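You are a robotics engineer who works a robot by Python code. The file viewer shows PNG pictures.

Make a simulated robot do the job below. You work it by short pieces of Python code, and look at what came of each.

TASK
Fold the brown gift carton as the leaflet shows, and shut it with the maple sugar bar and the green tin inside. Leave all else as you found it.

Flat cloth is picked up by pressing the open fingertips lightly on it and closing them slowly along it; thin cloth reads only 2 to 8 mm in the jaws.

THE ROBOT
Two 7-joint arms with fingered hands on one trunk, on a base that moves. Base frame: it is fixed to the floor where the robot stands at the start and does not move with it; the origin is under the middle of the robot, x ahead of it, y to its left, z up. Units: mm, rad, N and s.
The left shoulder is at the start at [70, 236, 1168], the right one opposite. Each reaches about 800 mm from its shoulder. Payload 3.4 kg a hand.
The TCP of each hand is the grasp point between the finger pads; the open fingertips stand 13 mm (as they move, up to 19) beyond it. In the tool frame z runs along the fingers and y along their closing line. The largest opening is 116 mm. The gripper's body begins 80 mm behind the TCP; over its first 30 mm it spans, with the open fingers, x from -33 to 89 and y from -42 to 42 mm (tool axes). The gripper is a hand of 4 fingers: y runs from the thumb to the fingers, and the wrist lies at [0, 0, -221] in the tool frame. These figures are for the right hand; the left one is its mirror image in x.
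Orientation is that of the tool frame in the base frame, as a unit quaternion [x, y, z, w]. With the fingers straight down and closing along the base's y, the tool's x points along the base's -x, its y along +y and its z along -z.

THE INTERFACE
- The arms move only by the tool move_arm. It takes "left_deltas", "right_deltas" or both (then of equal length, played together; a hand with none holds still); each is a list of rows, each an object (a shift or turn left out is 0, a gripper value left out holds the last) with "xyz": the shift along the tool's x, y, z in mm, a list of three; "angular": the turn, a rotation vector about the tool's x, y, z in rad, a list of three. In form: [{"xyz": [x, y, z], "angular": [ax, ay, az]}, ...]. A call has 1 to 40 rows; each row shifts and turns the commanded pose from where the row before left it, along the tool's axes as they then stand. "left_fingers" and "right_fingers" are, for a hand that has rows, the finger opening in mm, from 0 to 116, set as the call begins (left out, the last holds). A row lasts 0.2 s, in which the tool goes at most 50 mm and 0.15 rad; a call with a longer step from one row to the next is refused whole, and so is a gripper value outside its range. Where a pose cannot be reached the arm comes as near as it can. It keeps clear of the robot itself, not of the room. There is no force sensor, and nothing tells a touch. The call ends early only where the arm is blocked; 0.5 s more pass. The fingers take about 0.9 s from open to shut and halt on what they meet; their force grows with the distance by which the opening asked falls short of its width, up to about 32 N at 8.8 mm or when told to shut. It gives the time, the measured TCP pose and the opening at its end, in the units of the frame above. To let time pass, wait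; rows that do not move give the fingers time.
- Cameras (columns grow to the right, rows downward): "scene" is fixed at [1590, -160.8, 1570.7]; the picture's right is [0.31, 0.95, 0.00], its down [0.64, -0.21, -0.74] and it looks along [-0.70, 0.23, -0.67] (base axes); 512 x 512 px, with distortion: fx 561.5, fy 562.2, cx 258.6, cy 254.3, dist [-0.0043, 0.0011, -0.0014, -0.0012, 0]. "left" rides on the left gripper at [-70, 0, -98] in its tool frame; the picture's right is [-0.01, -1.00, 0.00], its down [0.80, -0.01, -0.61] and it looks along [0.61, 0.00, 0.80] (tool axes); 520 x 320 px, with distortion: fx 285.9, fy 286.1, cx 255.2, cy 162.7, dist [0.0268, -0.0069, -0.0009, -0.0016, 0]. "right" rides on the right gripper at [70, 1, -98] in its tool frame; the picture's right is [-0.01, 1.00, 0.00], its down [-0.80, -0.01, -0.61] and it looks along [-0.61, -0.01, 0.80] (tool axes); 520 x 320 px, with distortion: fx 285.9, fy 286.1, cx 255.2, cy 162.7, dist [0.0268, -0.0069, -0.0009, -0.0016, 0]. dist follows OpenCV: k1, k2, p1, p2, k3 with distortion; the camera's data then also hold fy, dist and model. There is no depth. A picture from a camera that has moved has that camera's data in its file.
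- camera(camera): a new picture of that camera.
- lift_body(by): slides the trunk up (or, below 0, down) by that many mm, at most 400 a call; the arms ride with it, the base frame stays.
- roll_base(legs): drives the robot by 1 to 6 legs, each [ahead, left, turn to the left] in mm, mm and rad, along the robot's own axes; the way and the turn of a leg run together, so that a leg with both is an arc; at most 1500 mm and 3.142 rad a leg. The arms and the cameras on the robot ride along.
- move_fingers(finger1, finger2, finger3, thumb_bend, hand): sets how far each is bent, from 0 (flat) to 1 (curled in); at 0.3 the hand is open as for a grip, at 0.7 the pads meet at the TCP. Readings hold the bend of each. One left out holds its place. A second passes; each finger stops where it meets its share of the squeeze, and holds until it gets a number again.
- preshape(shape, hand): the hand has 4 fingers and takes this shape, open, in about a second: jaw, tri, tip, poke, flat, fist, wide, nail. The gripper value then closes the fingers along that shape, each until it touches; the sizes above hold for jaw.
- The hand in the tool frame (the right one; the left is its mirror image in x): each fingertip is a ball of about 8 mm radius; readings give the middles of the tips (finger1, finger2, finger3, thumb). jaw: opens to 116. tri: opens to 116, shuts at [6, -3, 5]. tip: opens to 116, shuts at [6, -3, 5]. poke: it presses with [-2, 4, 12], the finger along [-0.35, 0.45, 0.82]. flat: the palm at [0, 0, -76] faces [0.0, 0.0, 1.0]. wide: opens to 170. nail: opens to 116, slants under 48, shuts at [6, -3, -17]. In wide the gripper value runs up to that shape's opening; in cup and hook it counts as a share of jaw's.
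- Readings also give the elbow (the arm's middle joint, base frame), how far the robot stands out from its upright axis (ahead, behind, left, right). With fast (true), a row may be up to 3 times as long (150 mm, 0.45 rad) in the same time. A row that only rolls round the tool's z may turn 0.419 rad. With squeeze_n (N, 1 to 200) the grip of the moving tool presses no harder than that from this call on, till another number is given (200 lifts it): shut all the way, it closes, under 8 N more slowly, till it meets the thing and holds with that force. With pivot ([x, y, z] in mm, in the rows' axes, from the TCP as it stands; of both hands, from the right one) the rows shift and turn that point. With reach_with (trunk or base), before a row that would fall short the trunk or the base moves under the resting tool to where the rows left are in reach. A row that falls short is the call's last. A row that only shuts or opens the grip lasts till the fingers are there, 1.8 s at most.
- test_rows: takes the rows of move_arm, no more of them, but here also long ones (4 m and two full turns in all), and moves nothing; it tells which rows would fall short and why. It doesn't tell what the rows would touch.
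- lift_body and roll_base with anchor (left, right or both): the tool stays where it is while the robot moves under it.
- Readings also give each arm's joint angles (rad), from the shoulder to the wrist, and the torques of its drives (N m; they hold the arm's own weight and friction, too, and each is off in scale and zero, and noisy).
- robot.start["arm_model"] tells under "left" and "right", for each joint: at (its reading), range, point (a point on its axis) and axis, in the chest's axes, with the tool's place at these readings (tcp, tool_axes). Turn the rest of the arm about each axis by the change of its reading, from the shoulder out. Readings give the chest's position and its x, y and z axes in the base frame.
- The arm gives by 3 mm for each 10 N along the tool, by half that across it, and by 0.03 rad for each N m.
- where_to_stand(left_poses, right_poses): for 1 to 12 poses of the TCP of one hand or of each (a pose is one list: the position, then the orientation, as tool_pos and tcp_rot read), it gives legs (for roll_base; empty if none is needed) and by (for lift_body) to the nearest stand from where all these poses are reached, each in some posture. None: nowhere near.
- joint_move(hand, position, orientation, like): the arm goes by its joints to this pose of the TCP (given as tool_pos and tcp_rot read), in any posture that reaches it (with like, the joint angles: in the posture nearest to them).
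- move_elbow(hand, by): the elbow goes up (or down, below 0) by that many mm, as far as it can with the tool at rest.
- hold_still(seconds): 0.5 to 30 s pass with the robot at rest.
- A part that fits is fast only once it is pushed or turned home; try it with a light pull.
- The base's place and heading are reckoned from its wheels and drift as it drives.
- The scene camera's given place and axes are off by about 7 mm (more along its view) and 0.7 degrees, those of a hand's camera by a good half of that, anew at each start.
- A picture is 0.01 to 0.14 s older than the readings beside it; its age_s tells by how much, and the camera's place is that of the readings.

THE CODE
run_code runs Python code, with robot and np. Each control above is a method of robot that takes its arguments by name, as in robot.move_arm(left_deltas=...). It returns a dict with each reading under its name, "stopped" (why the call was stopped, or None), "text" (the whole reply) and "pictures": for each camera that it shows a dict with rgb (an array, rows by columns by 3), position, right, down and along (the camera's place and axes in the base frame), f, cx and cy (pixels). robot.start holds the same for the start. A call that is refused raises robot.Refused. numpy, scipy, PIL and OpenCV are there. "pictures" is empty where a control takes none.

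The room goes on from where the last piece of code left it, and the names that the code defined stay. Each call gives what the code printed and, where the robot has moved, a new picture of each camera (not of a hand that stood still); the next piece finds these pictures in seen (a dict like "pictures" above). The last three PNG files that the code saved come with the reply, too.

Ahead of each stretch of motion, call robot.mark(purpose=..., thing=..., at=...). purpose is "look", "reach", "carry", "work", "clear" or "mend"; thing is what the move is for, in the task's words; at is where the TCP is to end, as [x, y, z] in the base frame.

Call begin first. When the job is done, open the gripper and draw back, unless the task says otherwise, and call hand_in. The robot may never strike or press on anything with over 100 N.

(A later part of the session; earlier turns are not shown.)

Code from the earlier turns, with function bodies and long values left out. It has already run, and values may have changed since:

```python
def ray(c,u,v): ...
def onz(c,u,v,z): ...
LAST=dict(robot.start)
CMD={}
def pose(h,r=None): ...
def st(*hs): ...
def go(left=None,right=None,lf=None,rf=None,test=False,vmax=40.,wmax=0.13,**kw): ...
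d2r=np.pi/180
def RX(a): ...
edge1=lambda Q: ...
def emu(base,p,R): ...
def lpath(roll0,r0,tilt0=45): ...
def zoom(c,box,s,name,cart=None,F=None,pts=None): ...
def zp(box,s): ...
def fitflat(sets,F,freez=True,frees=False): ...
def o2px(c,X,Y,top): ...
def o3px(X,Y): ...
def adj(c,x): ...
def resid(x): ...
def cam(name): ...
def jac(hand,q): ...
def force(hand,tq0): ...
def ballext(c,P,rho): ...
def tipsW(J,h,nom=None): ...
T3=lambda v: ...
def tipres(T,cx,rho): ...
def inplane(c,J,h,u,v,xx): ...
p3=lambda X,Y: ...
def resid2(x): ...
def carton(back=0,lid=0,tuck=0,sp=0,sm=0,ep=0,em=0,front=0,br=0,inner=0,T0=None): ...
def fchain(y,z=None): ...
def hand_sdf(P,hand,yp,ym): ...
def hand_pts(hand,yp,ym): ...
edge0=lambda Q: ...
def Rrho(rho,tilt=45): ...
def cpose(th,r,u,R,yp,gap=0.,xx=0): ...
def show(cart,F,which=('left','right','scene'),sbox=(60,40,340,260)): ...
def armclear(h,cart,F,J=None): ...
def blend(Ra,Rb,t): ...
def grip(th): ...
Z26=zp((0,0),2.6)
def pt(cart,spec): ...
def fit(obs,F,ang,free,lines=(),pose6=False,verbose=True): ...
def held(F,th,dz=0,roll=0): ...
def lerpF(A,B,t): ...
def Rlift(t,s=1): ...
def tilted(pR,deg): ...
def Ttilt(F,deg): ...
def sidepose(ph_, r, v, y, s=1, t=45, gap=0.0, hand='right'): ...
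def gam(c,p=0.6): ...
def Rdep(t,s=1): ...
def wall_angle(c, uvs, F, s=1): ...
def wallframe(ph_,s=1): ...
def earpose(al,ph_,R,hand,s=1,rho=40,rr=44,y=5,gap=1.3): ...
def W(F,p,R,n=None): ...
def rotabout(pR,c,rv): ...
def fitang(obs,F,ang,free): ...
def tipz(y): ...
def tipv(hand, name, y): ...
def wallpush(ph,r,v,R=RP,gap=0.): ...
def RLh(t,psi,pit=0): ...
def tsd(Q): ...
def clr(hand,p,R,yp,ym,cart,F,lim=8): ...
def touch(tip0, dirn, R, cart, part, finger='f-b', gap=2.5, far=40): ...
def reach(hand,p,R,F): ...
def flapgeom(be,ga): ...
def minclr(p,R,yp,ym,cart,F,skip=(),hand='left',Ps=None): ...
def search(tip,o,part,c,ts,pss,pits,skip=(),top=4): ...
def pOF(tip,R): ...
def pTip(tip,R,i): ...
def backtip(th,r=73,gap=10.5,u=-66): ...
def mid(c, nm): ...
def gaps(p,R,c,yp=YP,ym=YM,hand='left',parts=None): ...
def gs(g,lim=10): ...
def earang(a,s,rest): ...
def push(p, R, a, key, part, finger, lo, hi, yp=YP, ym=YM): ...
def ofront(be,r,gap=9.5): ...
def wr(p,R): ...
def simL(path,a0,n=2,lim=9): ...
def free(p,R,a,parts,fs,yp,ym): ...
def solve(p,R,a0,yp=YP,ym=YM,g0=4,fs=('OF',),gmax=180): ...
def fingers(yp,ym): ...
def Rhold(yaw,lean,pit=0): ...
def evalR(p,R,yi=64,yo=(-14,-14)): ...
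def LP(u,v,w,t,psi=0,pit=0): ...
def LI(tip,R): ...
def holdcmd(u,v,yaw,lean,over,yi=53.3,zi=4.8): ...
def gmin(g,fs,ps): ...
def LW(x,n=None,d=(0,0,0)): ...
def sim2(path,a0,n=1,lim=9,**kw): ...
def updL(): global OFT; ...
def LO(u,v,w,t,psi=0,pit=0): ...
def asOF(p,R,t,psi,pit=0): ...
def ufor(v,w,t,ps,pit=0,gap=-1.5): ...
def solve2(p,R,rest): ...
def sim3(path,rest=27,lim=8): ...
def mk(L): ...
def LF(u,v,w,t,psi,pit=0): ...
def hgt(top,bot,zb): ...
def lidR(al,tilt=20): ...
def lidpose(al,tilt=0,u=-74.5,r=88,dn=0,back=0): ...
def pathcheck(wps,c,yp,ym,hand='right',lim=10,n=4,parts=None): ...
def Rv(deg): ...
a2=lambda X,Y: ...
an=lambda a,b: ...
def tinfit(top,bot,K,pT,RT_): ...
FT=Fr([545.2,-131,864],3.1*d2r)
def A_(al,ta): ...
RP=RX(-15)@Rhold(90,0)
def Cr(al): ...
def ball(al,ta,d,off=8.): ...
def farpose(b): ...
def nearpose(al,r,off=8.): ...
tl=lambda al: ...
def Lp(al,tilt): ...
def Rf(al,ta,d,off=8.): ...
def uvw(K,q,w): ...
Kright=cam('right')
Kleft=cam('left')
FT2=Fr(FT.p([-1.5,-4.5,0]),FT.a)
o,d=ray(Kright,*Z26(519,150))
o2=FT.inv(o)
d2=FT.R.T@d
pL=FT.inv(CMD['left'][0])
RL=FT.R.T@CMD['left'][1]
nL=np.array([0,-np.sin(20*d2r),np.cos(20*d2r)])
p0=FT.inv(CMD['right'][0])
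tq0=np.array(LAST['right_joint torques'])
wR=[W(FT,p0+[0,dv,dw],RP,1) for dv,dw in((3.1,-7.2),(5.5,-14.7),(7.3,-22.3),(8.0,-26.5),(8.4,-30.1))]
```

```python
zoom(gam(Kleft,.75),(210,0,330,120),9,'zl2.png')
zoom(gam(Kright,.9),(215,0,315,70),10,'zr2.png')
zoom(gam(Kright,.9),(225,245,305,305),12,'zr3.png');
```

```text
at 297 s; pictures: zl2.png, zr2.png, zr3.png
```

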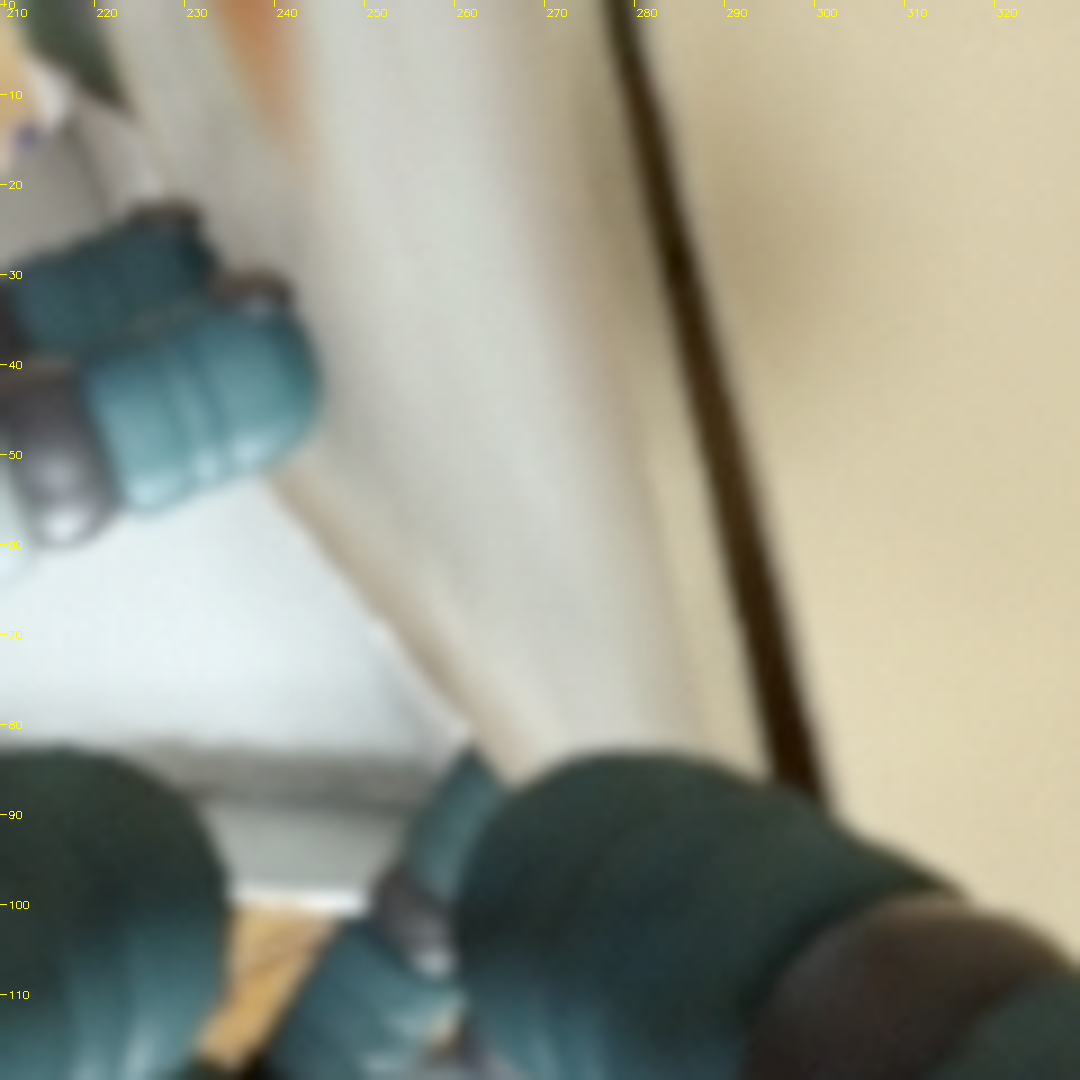

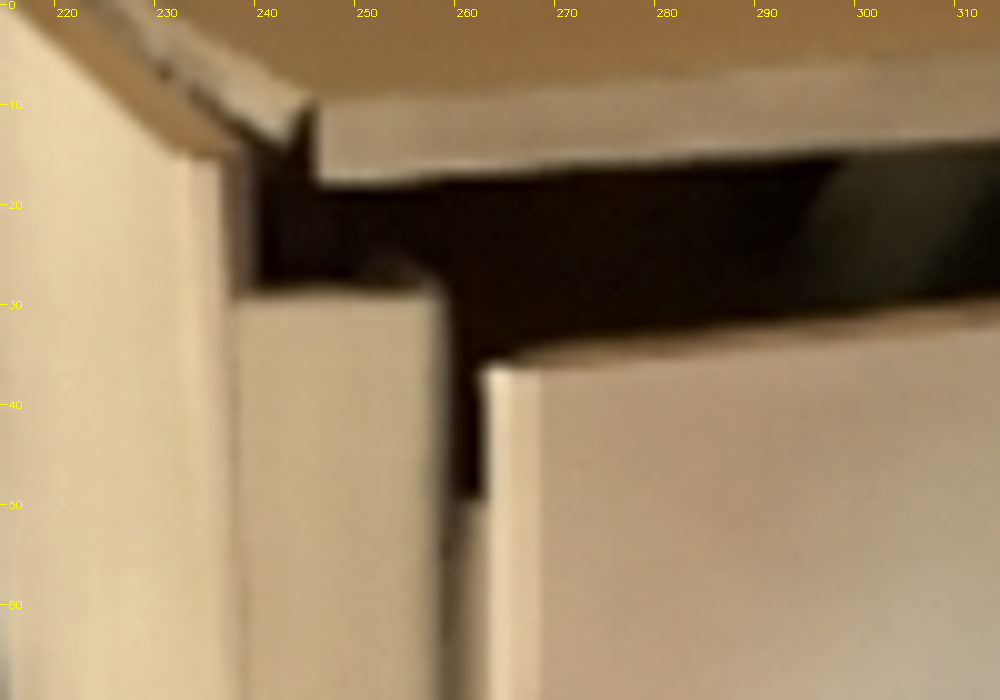

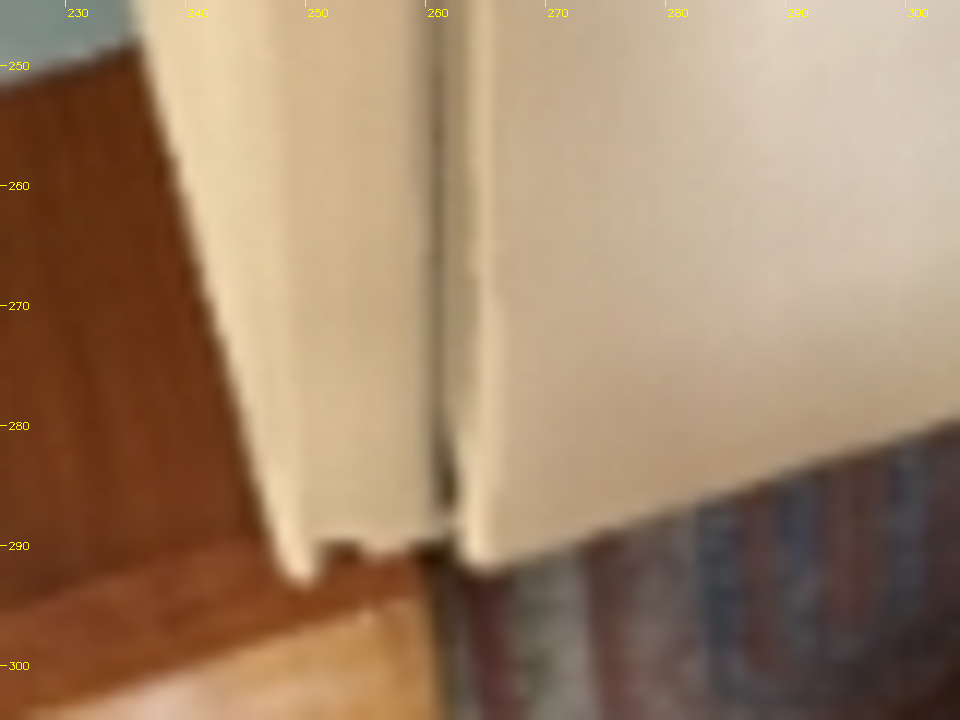

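```python
p0=FT.inv(CMD['right'][0])
go(right=[W(FT,p0+[0,0,-3],RP,1)])
print([np.round(FT.inv(t),1) for t in tipsW(LAST,'right')],force('right',tq0))
KLp=cam('left');zoom(gam(KLp,.75),(210,0,330,120),9,'zl1.png')
robot.mark(purpose='clear',thing='gift carton',at=[float(x) for x in FT.p(p0+[40,10,110])])
go(right=[W(FT,p0+[0,0,6],RP,1),W(FT,p0+[8,2,40],RP,1),W(FT,p0+[24,0,76],RP,1),W(FT,p0+[50,-4,105],RP,1)],)
Kleft=cam('left');zoom(gam(Kleft,.75),(210,0,330,120),9,'zl2.png')
Kright=cam('right');zoom(Kright,(0,0,520,320),2.6,'zright.png');
```

```text
[array([55.2, 85.1, 69.6]), array([16.9, 85.2, 69.1]), array([ 17.2, 153.8,  51.4]), array([ 55.7, 154.3,  50.3])] [-0.018  0.295 -0.546]
at 299 s; pictures: scene, right, zl1.png, zl2.png, zright.png
```

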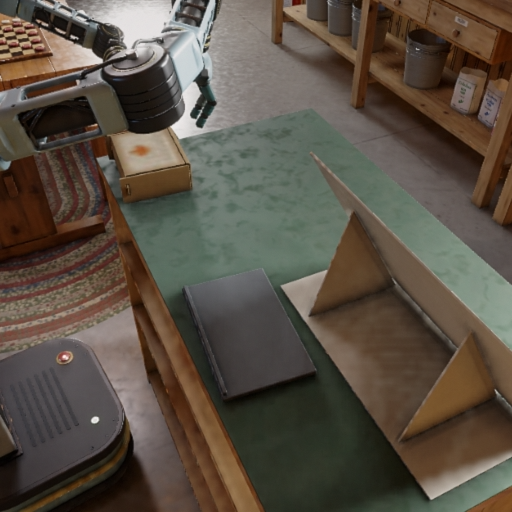

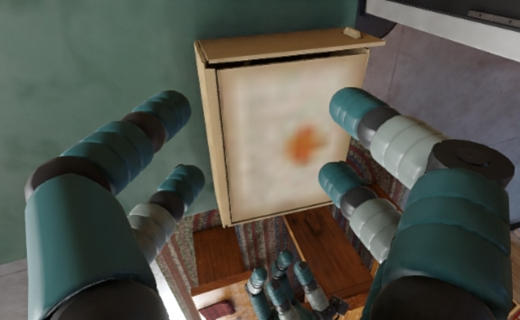

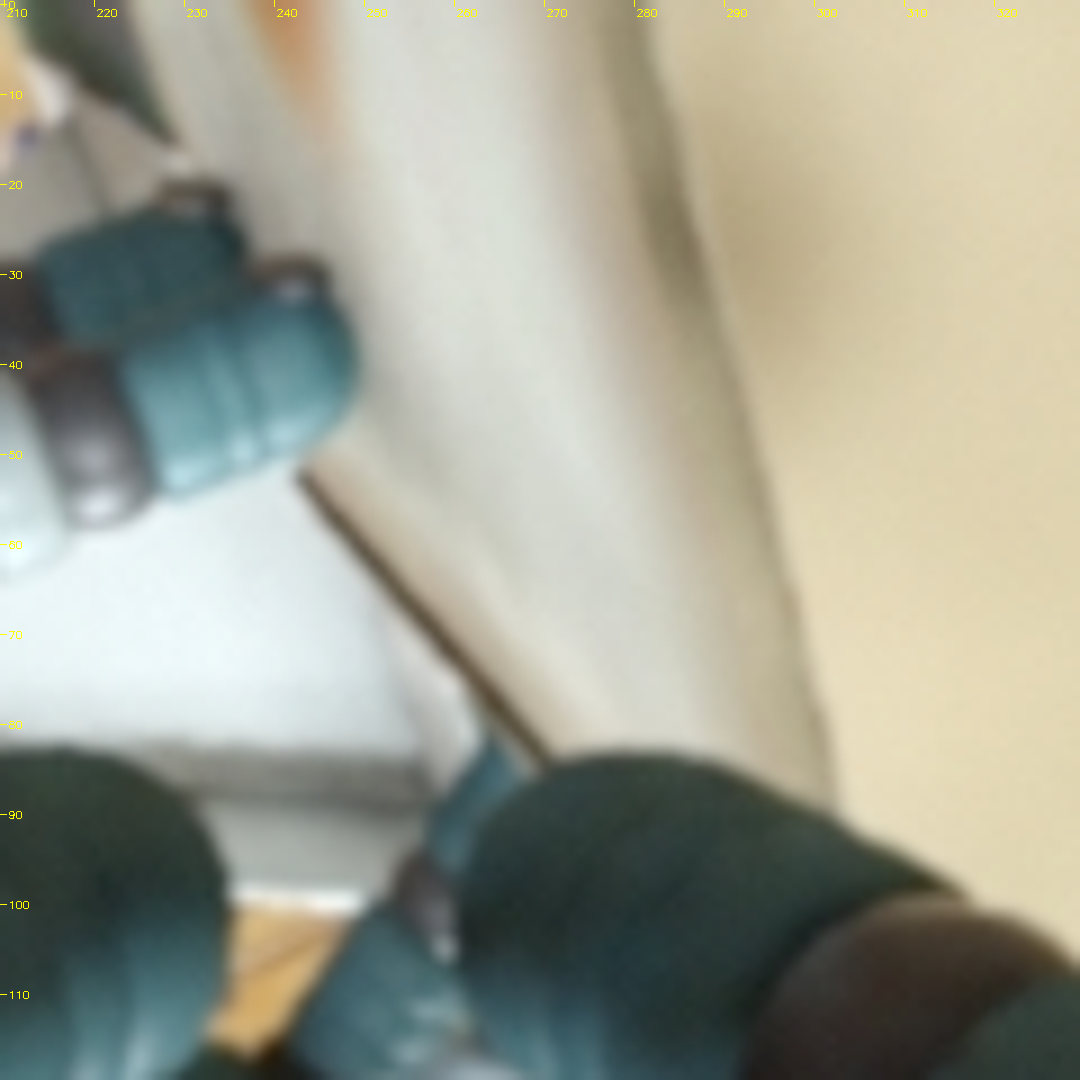

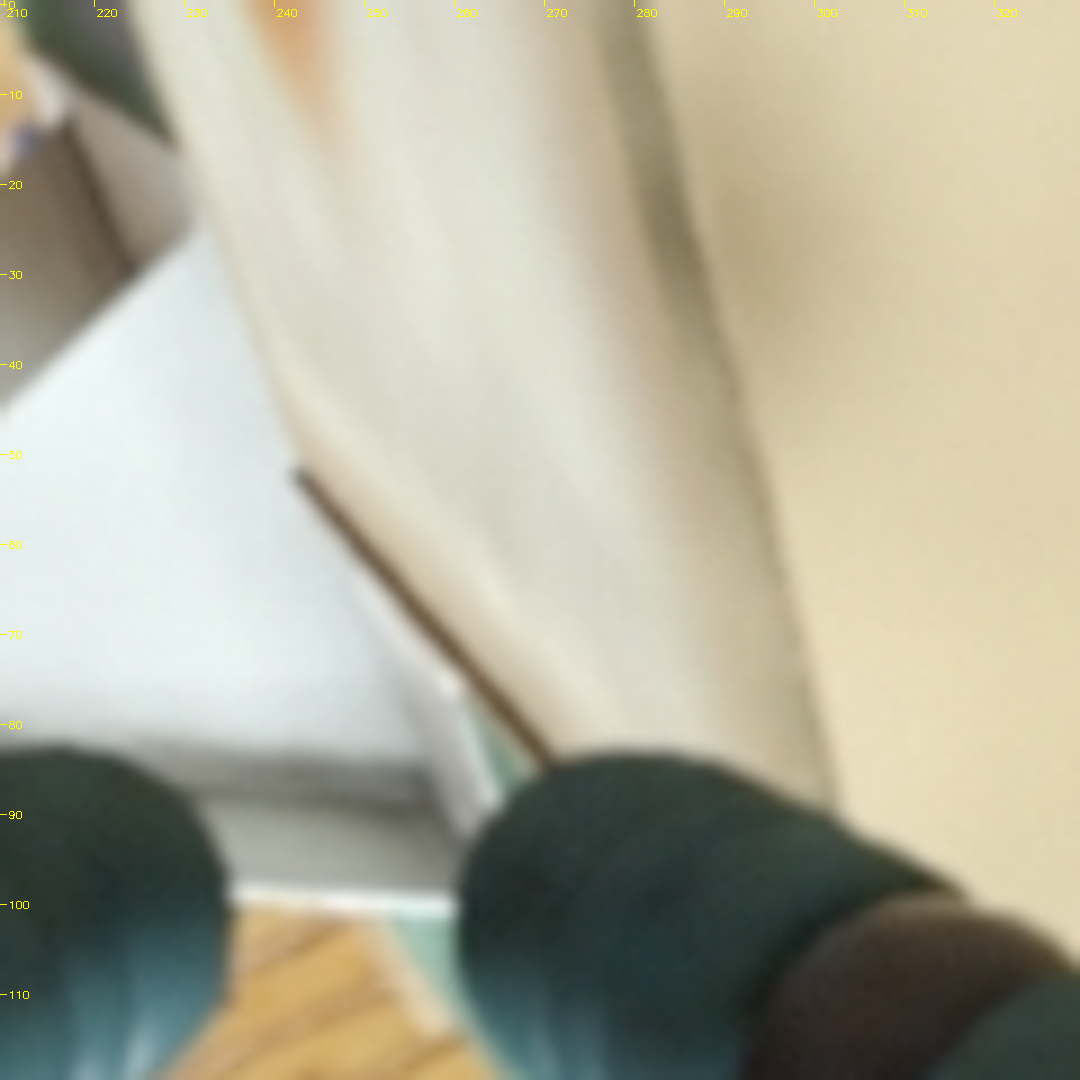

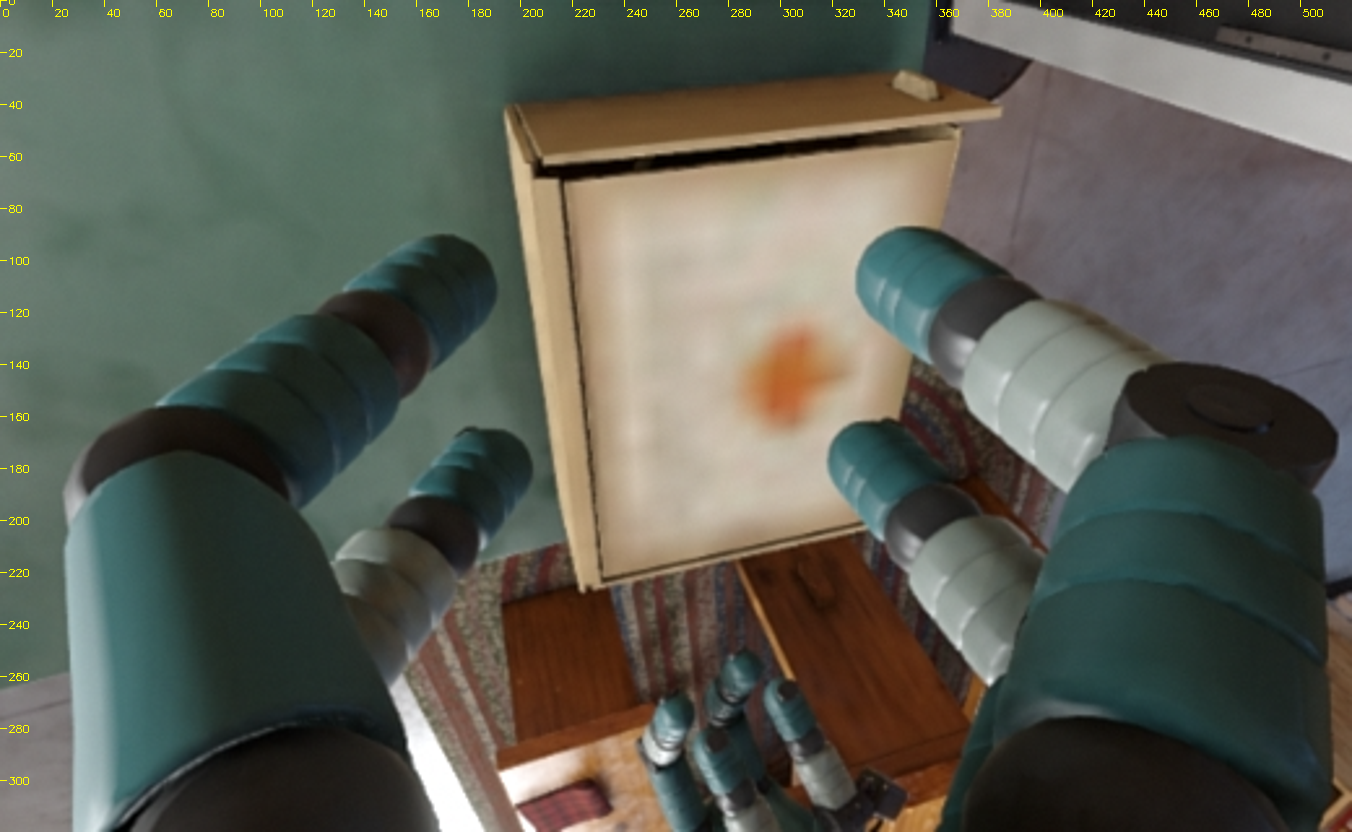

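```python
zoom(gam(Kright,.85),(180,15,400,240),5.5,'zr2.png')
Kscene=cam('scene');zoom(gam(Kscene,.8),(90,110,210,215),10,'zs2.png')
for nm,qs,w in(('sidep top in',((541,166),(1000,116)),63),('sidep bottom',((520,105),(925,72)),0),('lid',((566,182),(957,138),(602,579)),63),('sidem top',((603,585),(862,528)),63),('front top',((531,163),(581,590)),64),('front bottom',((505,106),),0)):
    print(nm,[np.round(FT2.inv(onz(Kright,*Z26(*q),864+w)),1).tolist() for q in qs])
for q in((-89,-12.6),(89,-12.6),(-89,133),(89,133)):
    P=FT2.p([*q,0]);print(np.round(P[:2]),'to right edge',round(P[1]-(-180+0.125*(P[0]-437)),1),'to end edge',round(P[0]-(437-0.12*(P[1]+180)),1))
```

```text
sidep top in [[86.2, 128.3, 63.0], [86.0, -13.4, 63.0]]
sidep bottom [[86.8, 126.9, 0.0], [85.1, -25.0, 0.0]]
lid [[81.2, 122.0, 63.0], [80.9, 0.2, 63.0], [-82.3, 124.2, 63.0]]
sidem top [[-86.0, 124.0, 63.0], [-86.1, 6.9, 63.0]]
front top [[87.6, 131.0, 64.0], [-84.9, 133.3, 64.0]]
front bottom [[86.9, 131.9, 0.0]]
[ 456. -153.] to right edge 24.7 to end edge 22.0
[ 633. -143.] to right edge 12.1 to end edge 200.9
[448.  -8.] to right edge 171.1 to end edge 31.6
[626.   2.] to right edge 158.5 to end edge 210.5
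at 299 s; pictures: zr2.png, zs2.png
```

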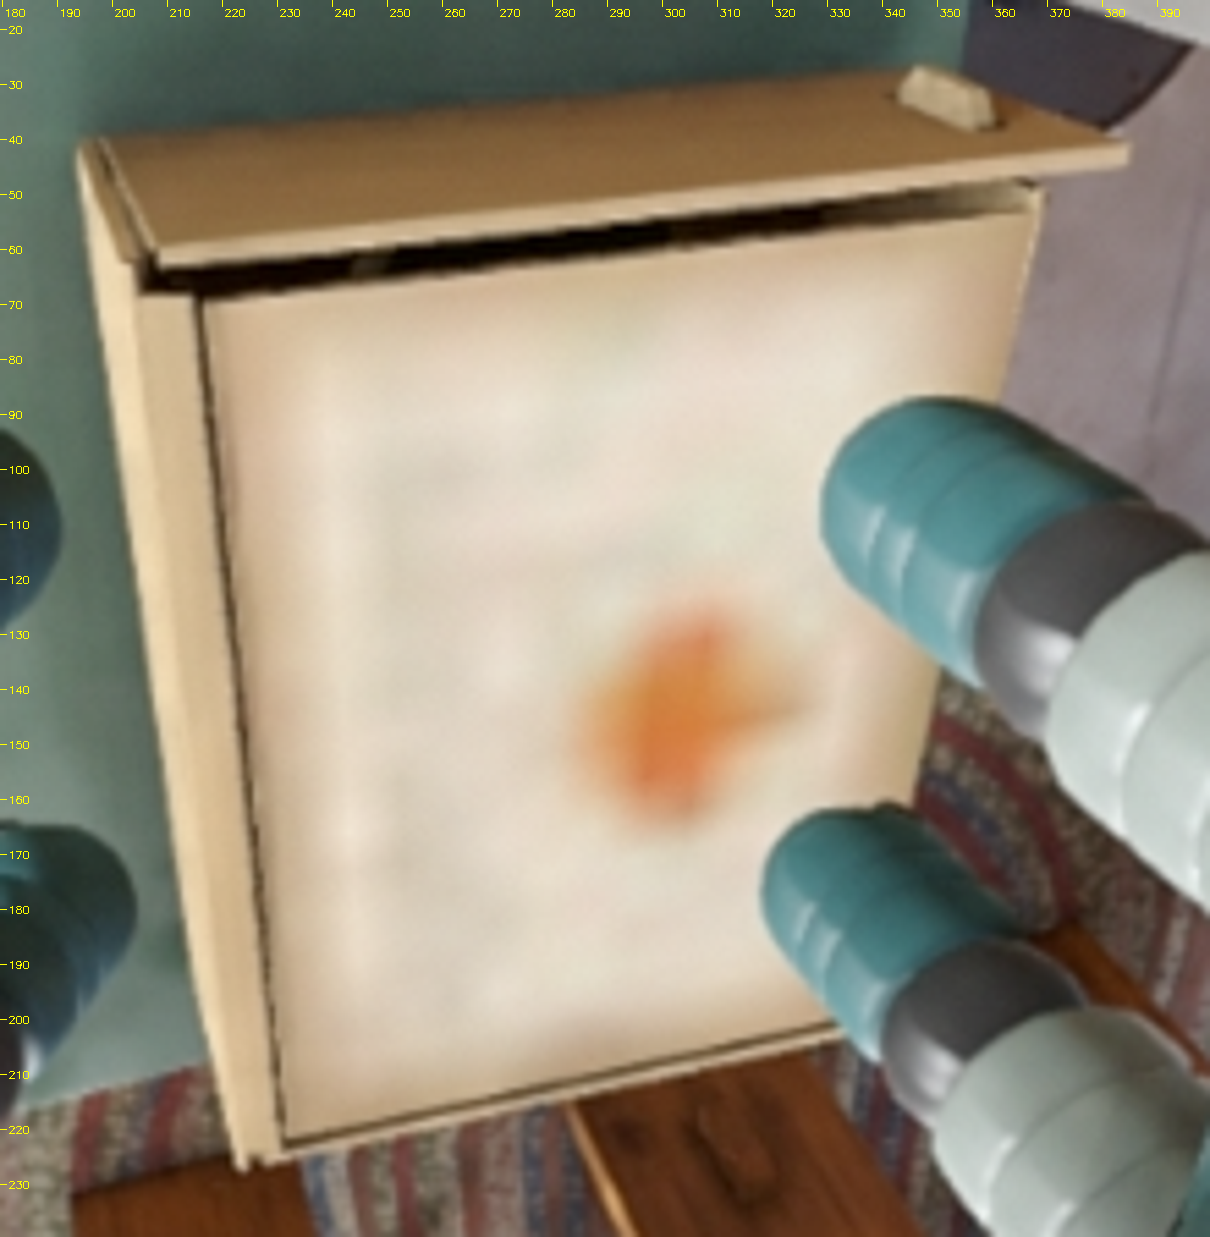

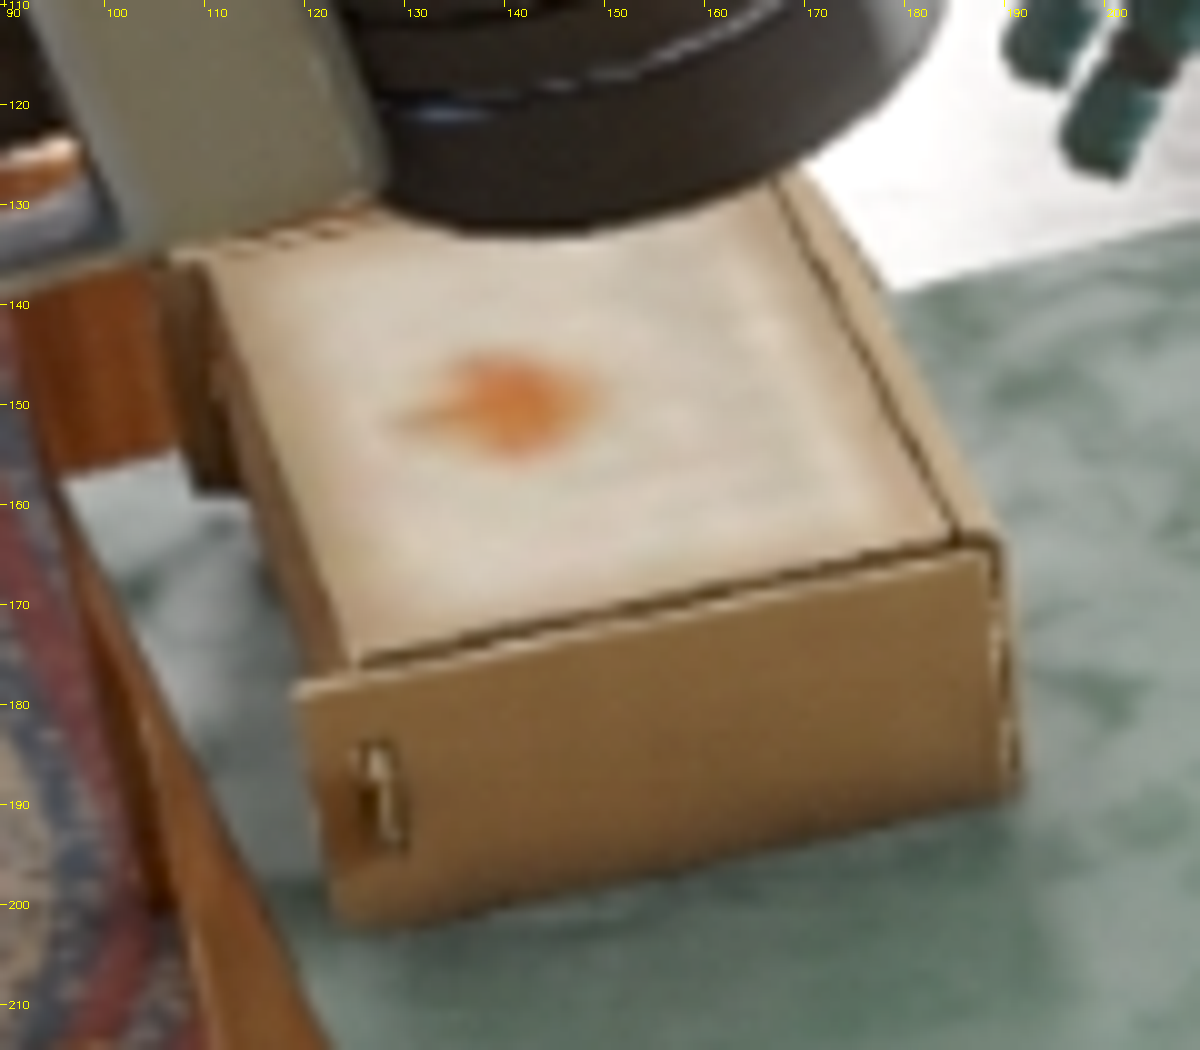

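```python
pL=FT.inv(CMD['left'][0]);RL=FT.R.T@CMD['left'][1];pRr=FT.inv(CMD['right'][0])
wL=[W(FT,pL+[-40,-25,4],RL,2),W(FT,pL+[-85,-60,20],RL,2)]
wR=[W(FT,pRr+[70,-40,35],RX(-5)@Rhold(90,0),4)]
r=go(left=wL,right=wR,test=True)
if 'every row is in reach' in r['text']:
    robot.mark(purpose='clear',thing='gift carton',at=[float(x) for x in wR[-1][0]])
    go(left=wL,right=wR,lf=80,rf=80)
    robot.hold_still(seconds=2)
    st()
    Kleft=cam('left');zoom(Kleft,(0,0,520,320),2.6,'zleft.png')
    Kright=cam('right');zoom(Kright,(0,0,520,320),2.6,'zright.png')
    Kscene=cam('scene');zoom(Kscene,(60,90,360,420),4,'zscene.png')
```

```text
4 rows: every row is in reach
left fingertips at the last pose, as now bent (base frame): [[333.0, -145.0, 993.0], [331.0, -109.0, 1005.0], [324.0, -101.0, 983.0], [325.0, -137.0, 970.0]]
right fingertips at the last pose, as now bent (base frame): [[717.0, -81.0, 1071.0], [679.0, -83.0, 1071.0], [675.0, -12.0, 1065.0], [713.0, -9.0, 1063.0]]
left pos [ 323.7 -125.9  988.2] err [ 0.869 -3.452 -1.688] rot err [ 0.002 -0.002 -0.002] w 80.4 
   q [1.716, 1.243, -2.128, 1.644, -0.127, 1.201, 0.84] tq [8.39, -1.33, 6.06, 0.56, 0.76, 0.32, 0.14]
right pos [ 695.5  -44.7 1070.2] err [ 0.42   2.353 -1.877] rot err [-0.005  0.    -0.004] w 78.8 
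   q [1.937, 0.874, -1.627, 1.887, -1.19, 1.737, 1.243] tq [10.88, -1.38, 5.31, -1.77, 0.1, 0.12, -0.08]
base [625.6, -491.0, 1.826] chest [624.2, -492.0, 1172.1] t 300.1
at 302 s; pictures: scene, right, left, zleft.png, zright.png, zscene.png
```

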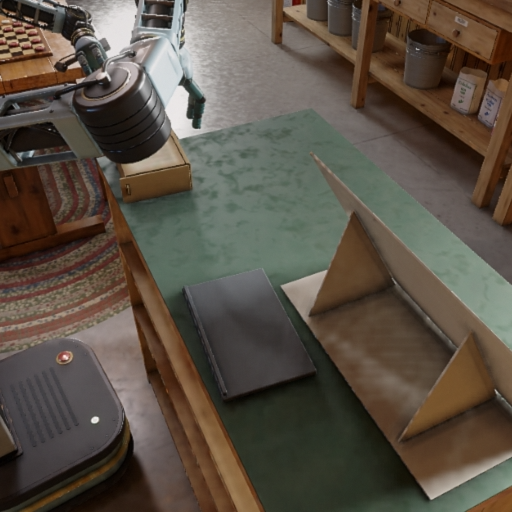

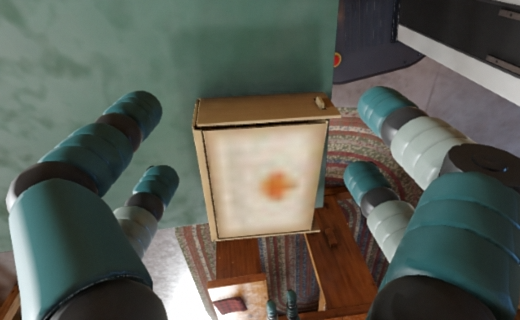

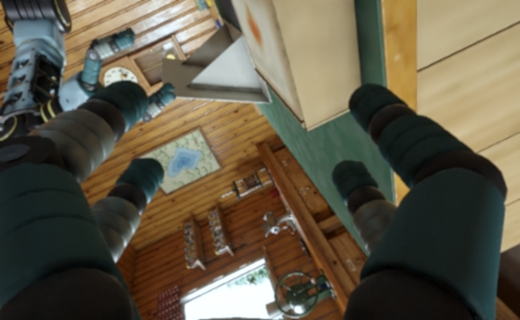

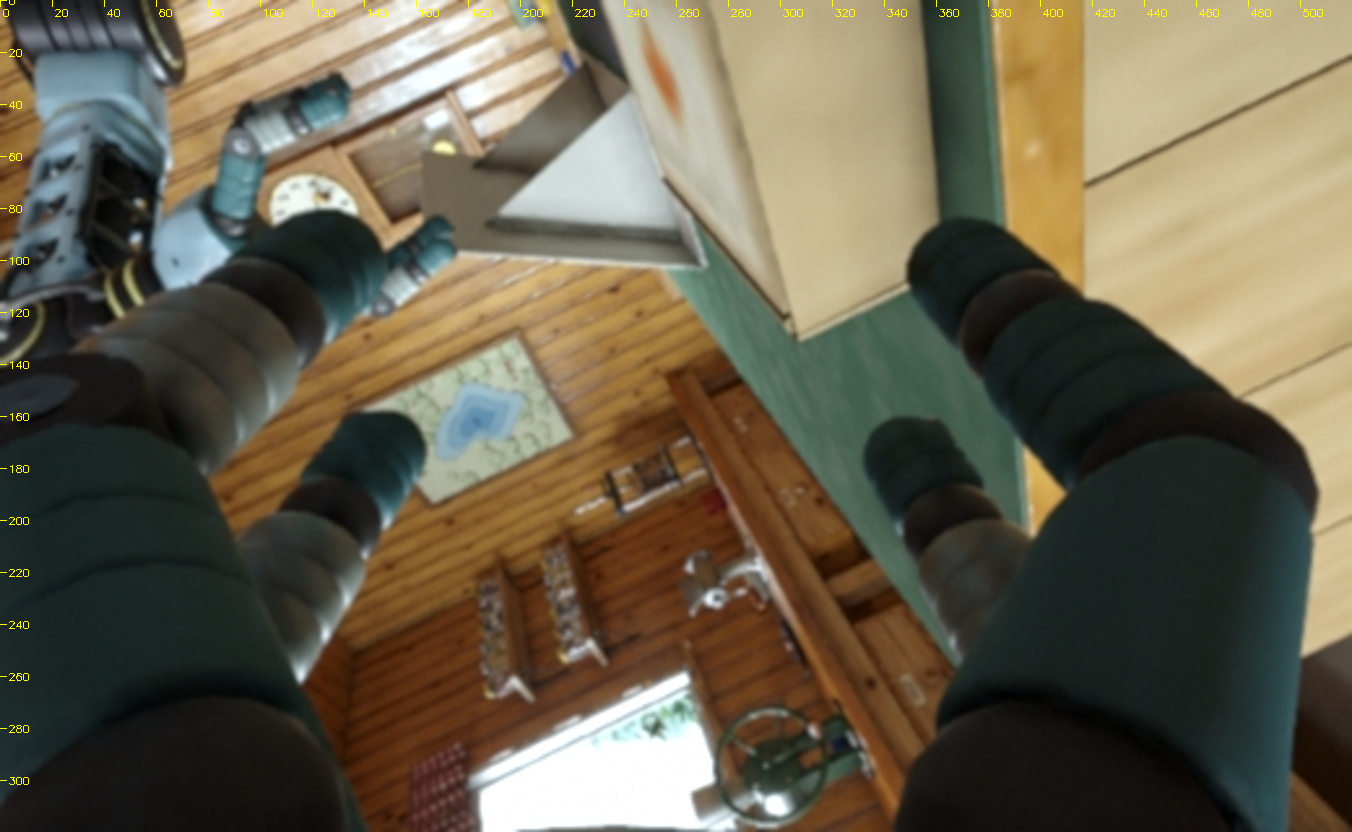

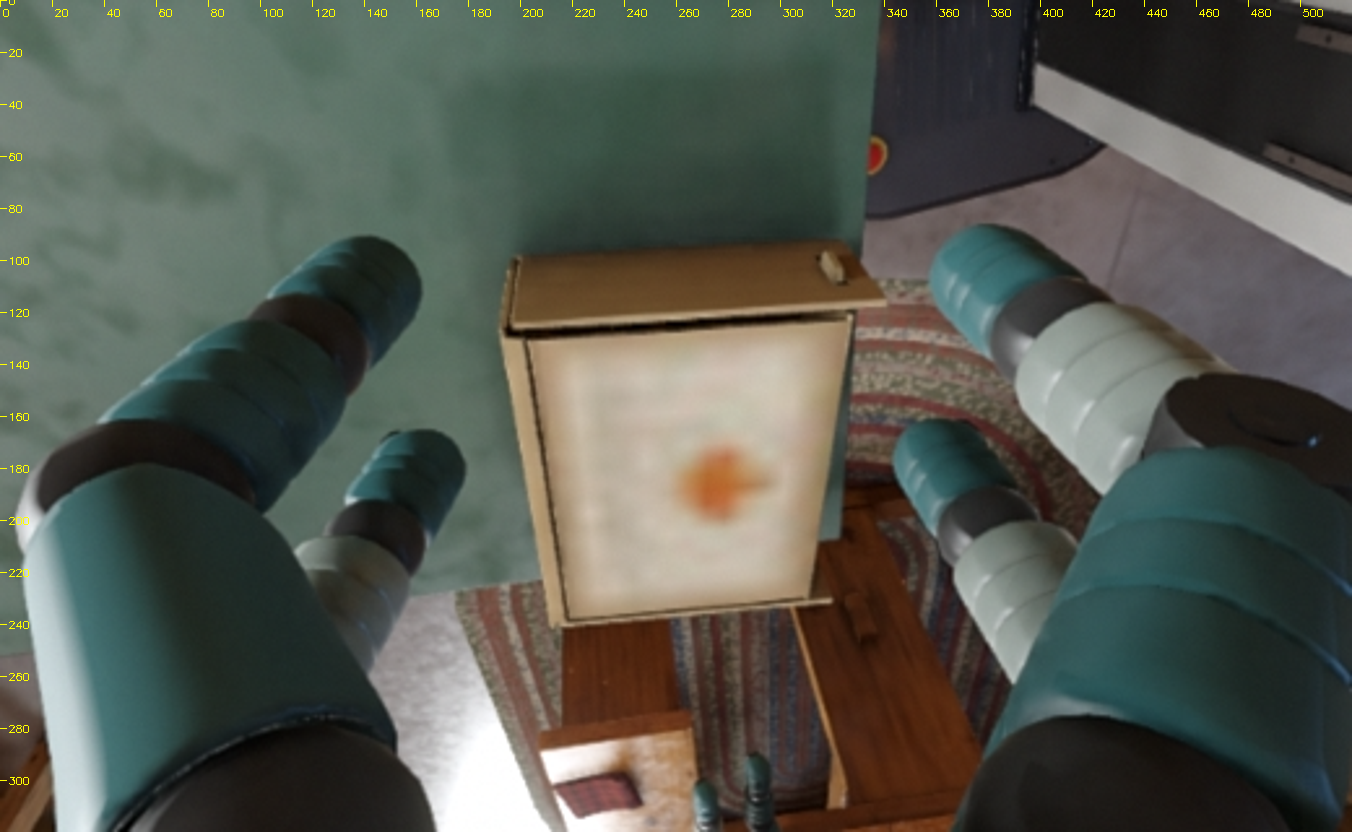

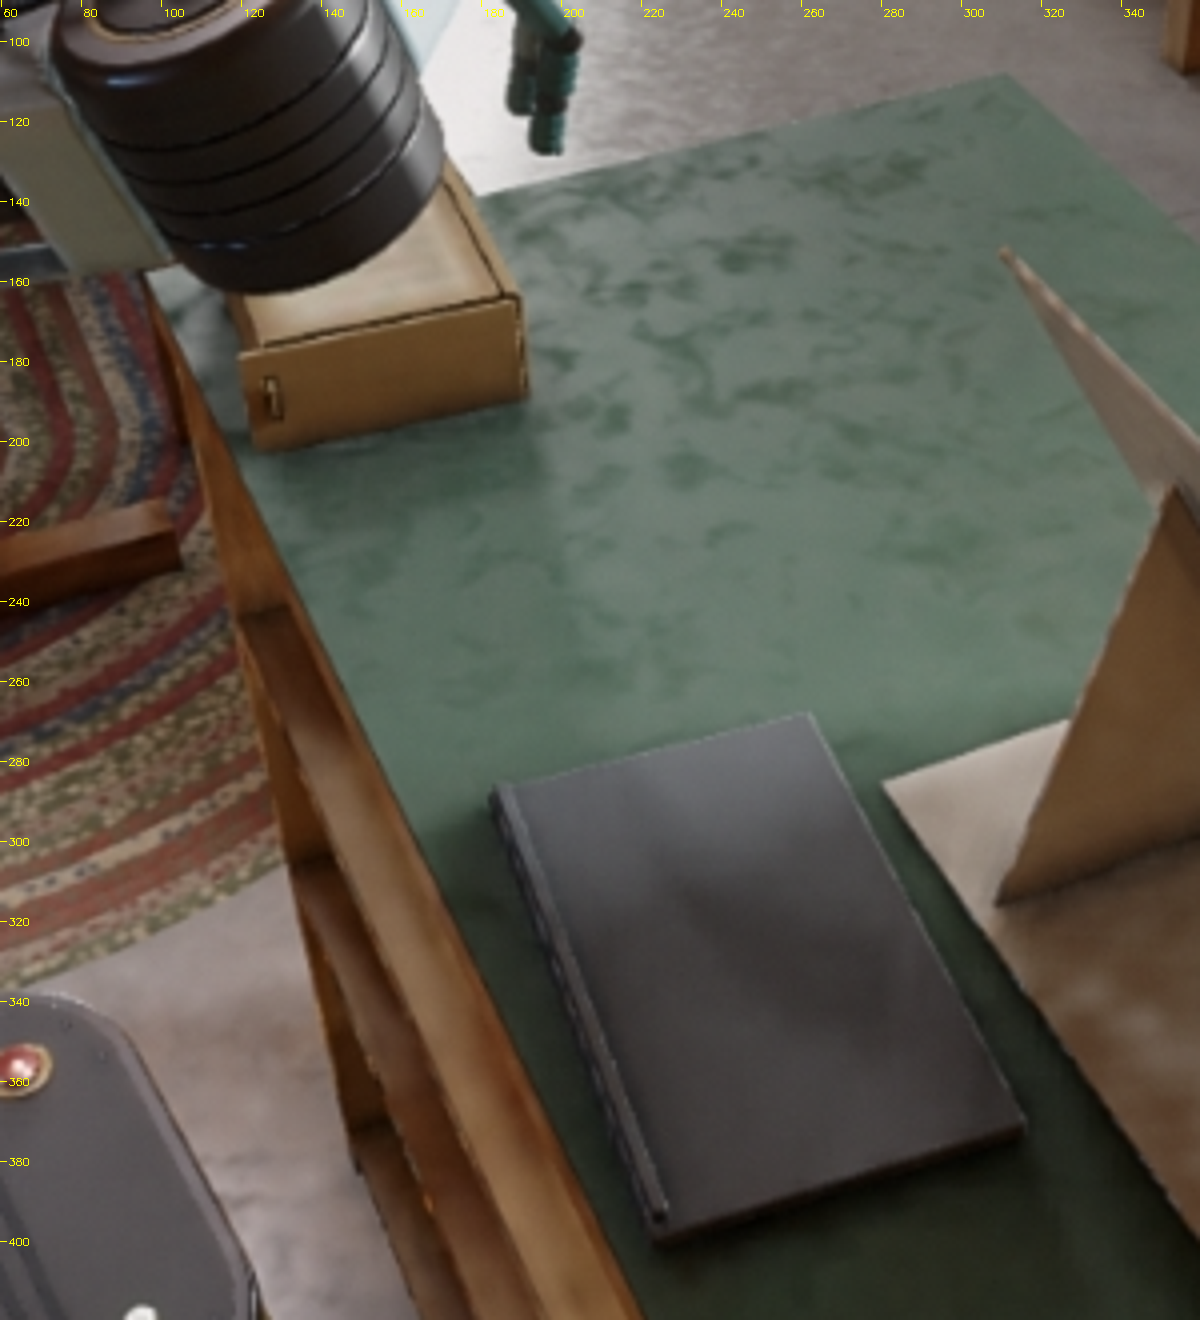

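Request:
hand_in()

```text
Handed in.
```

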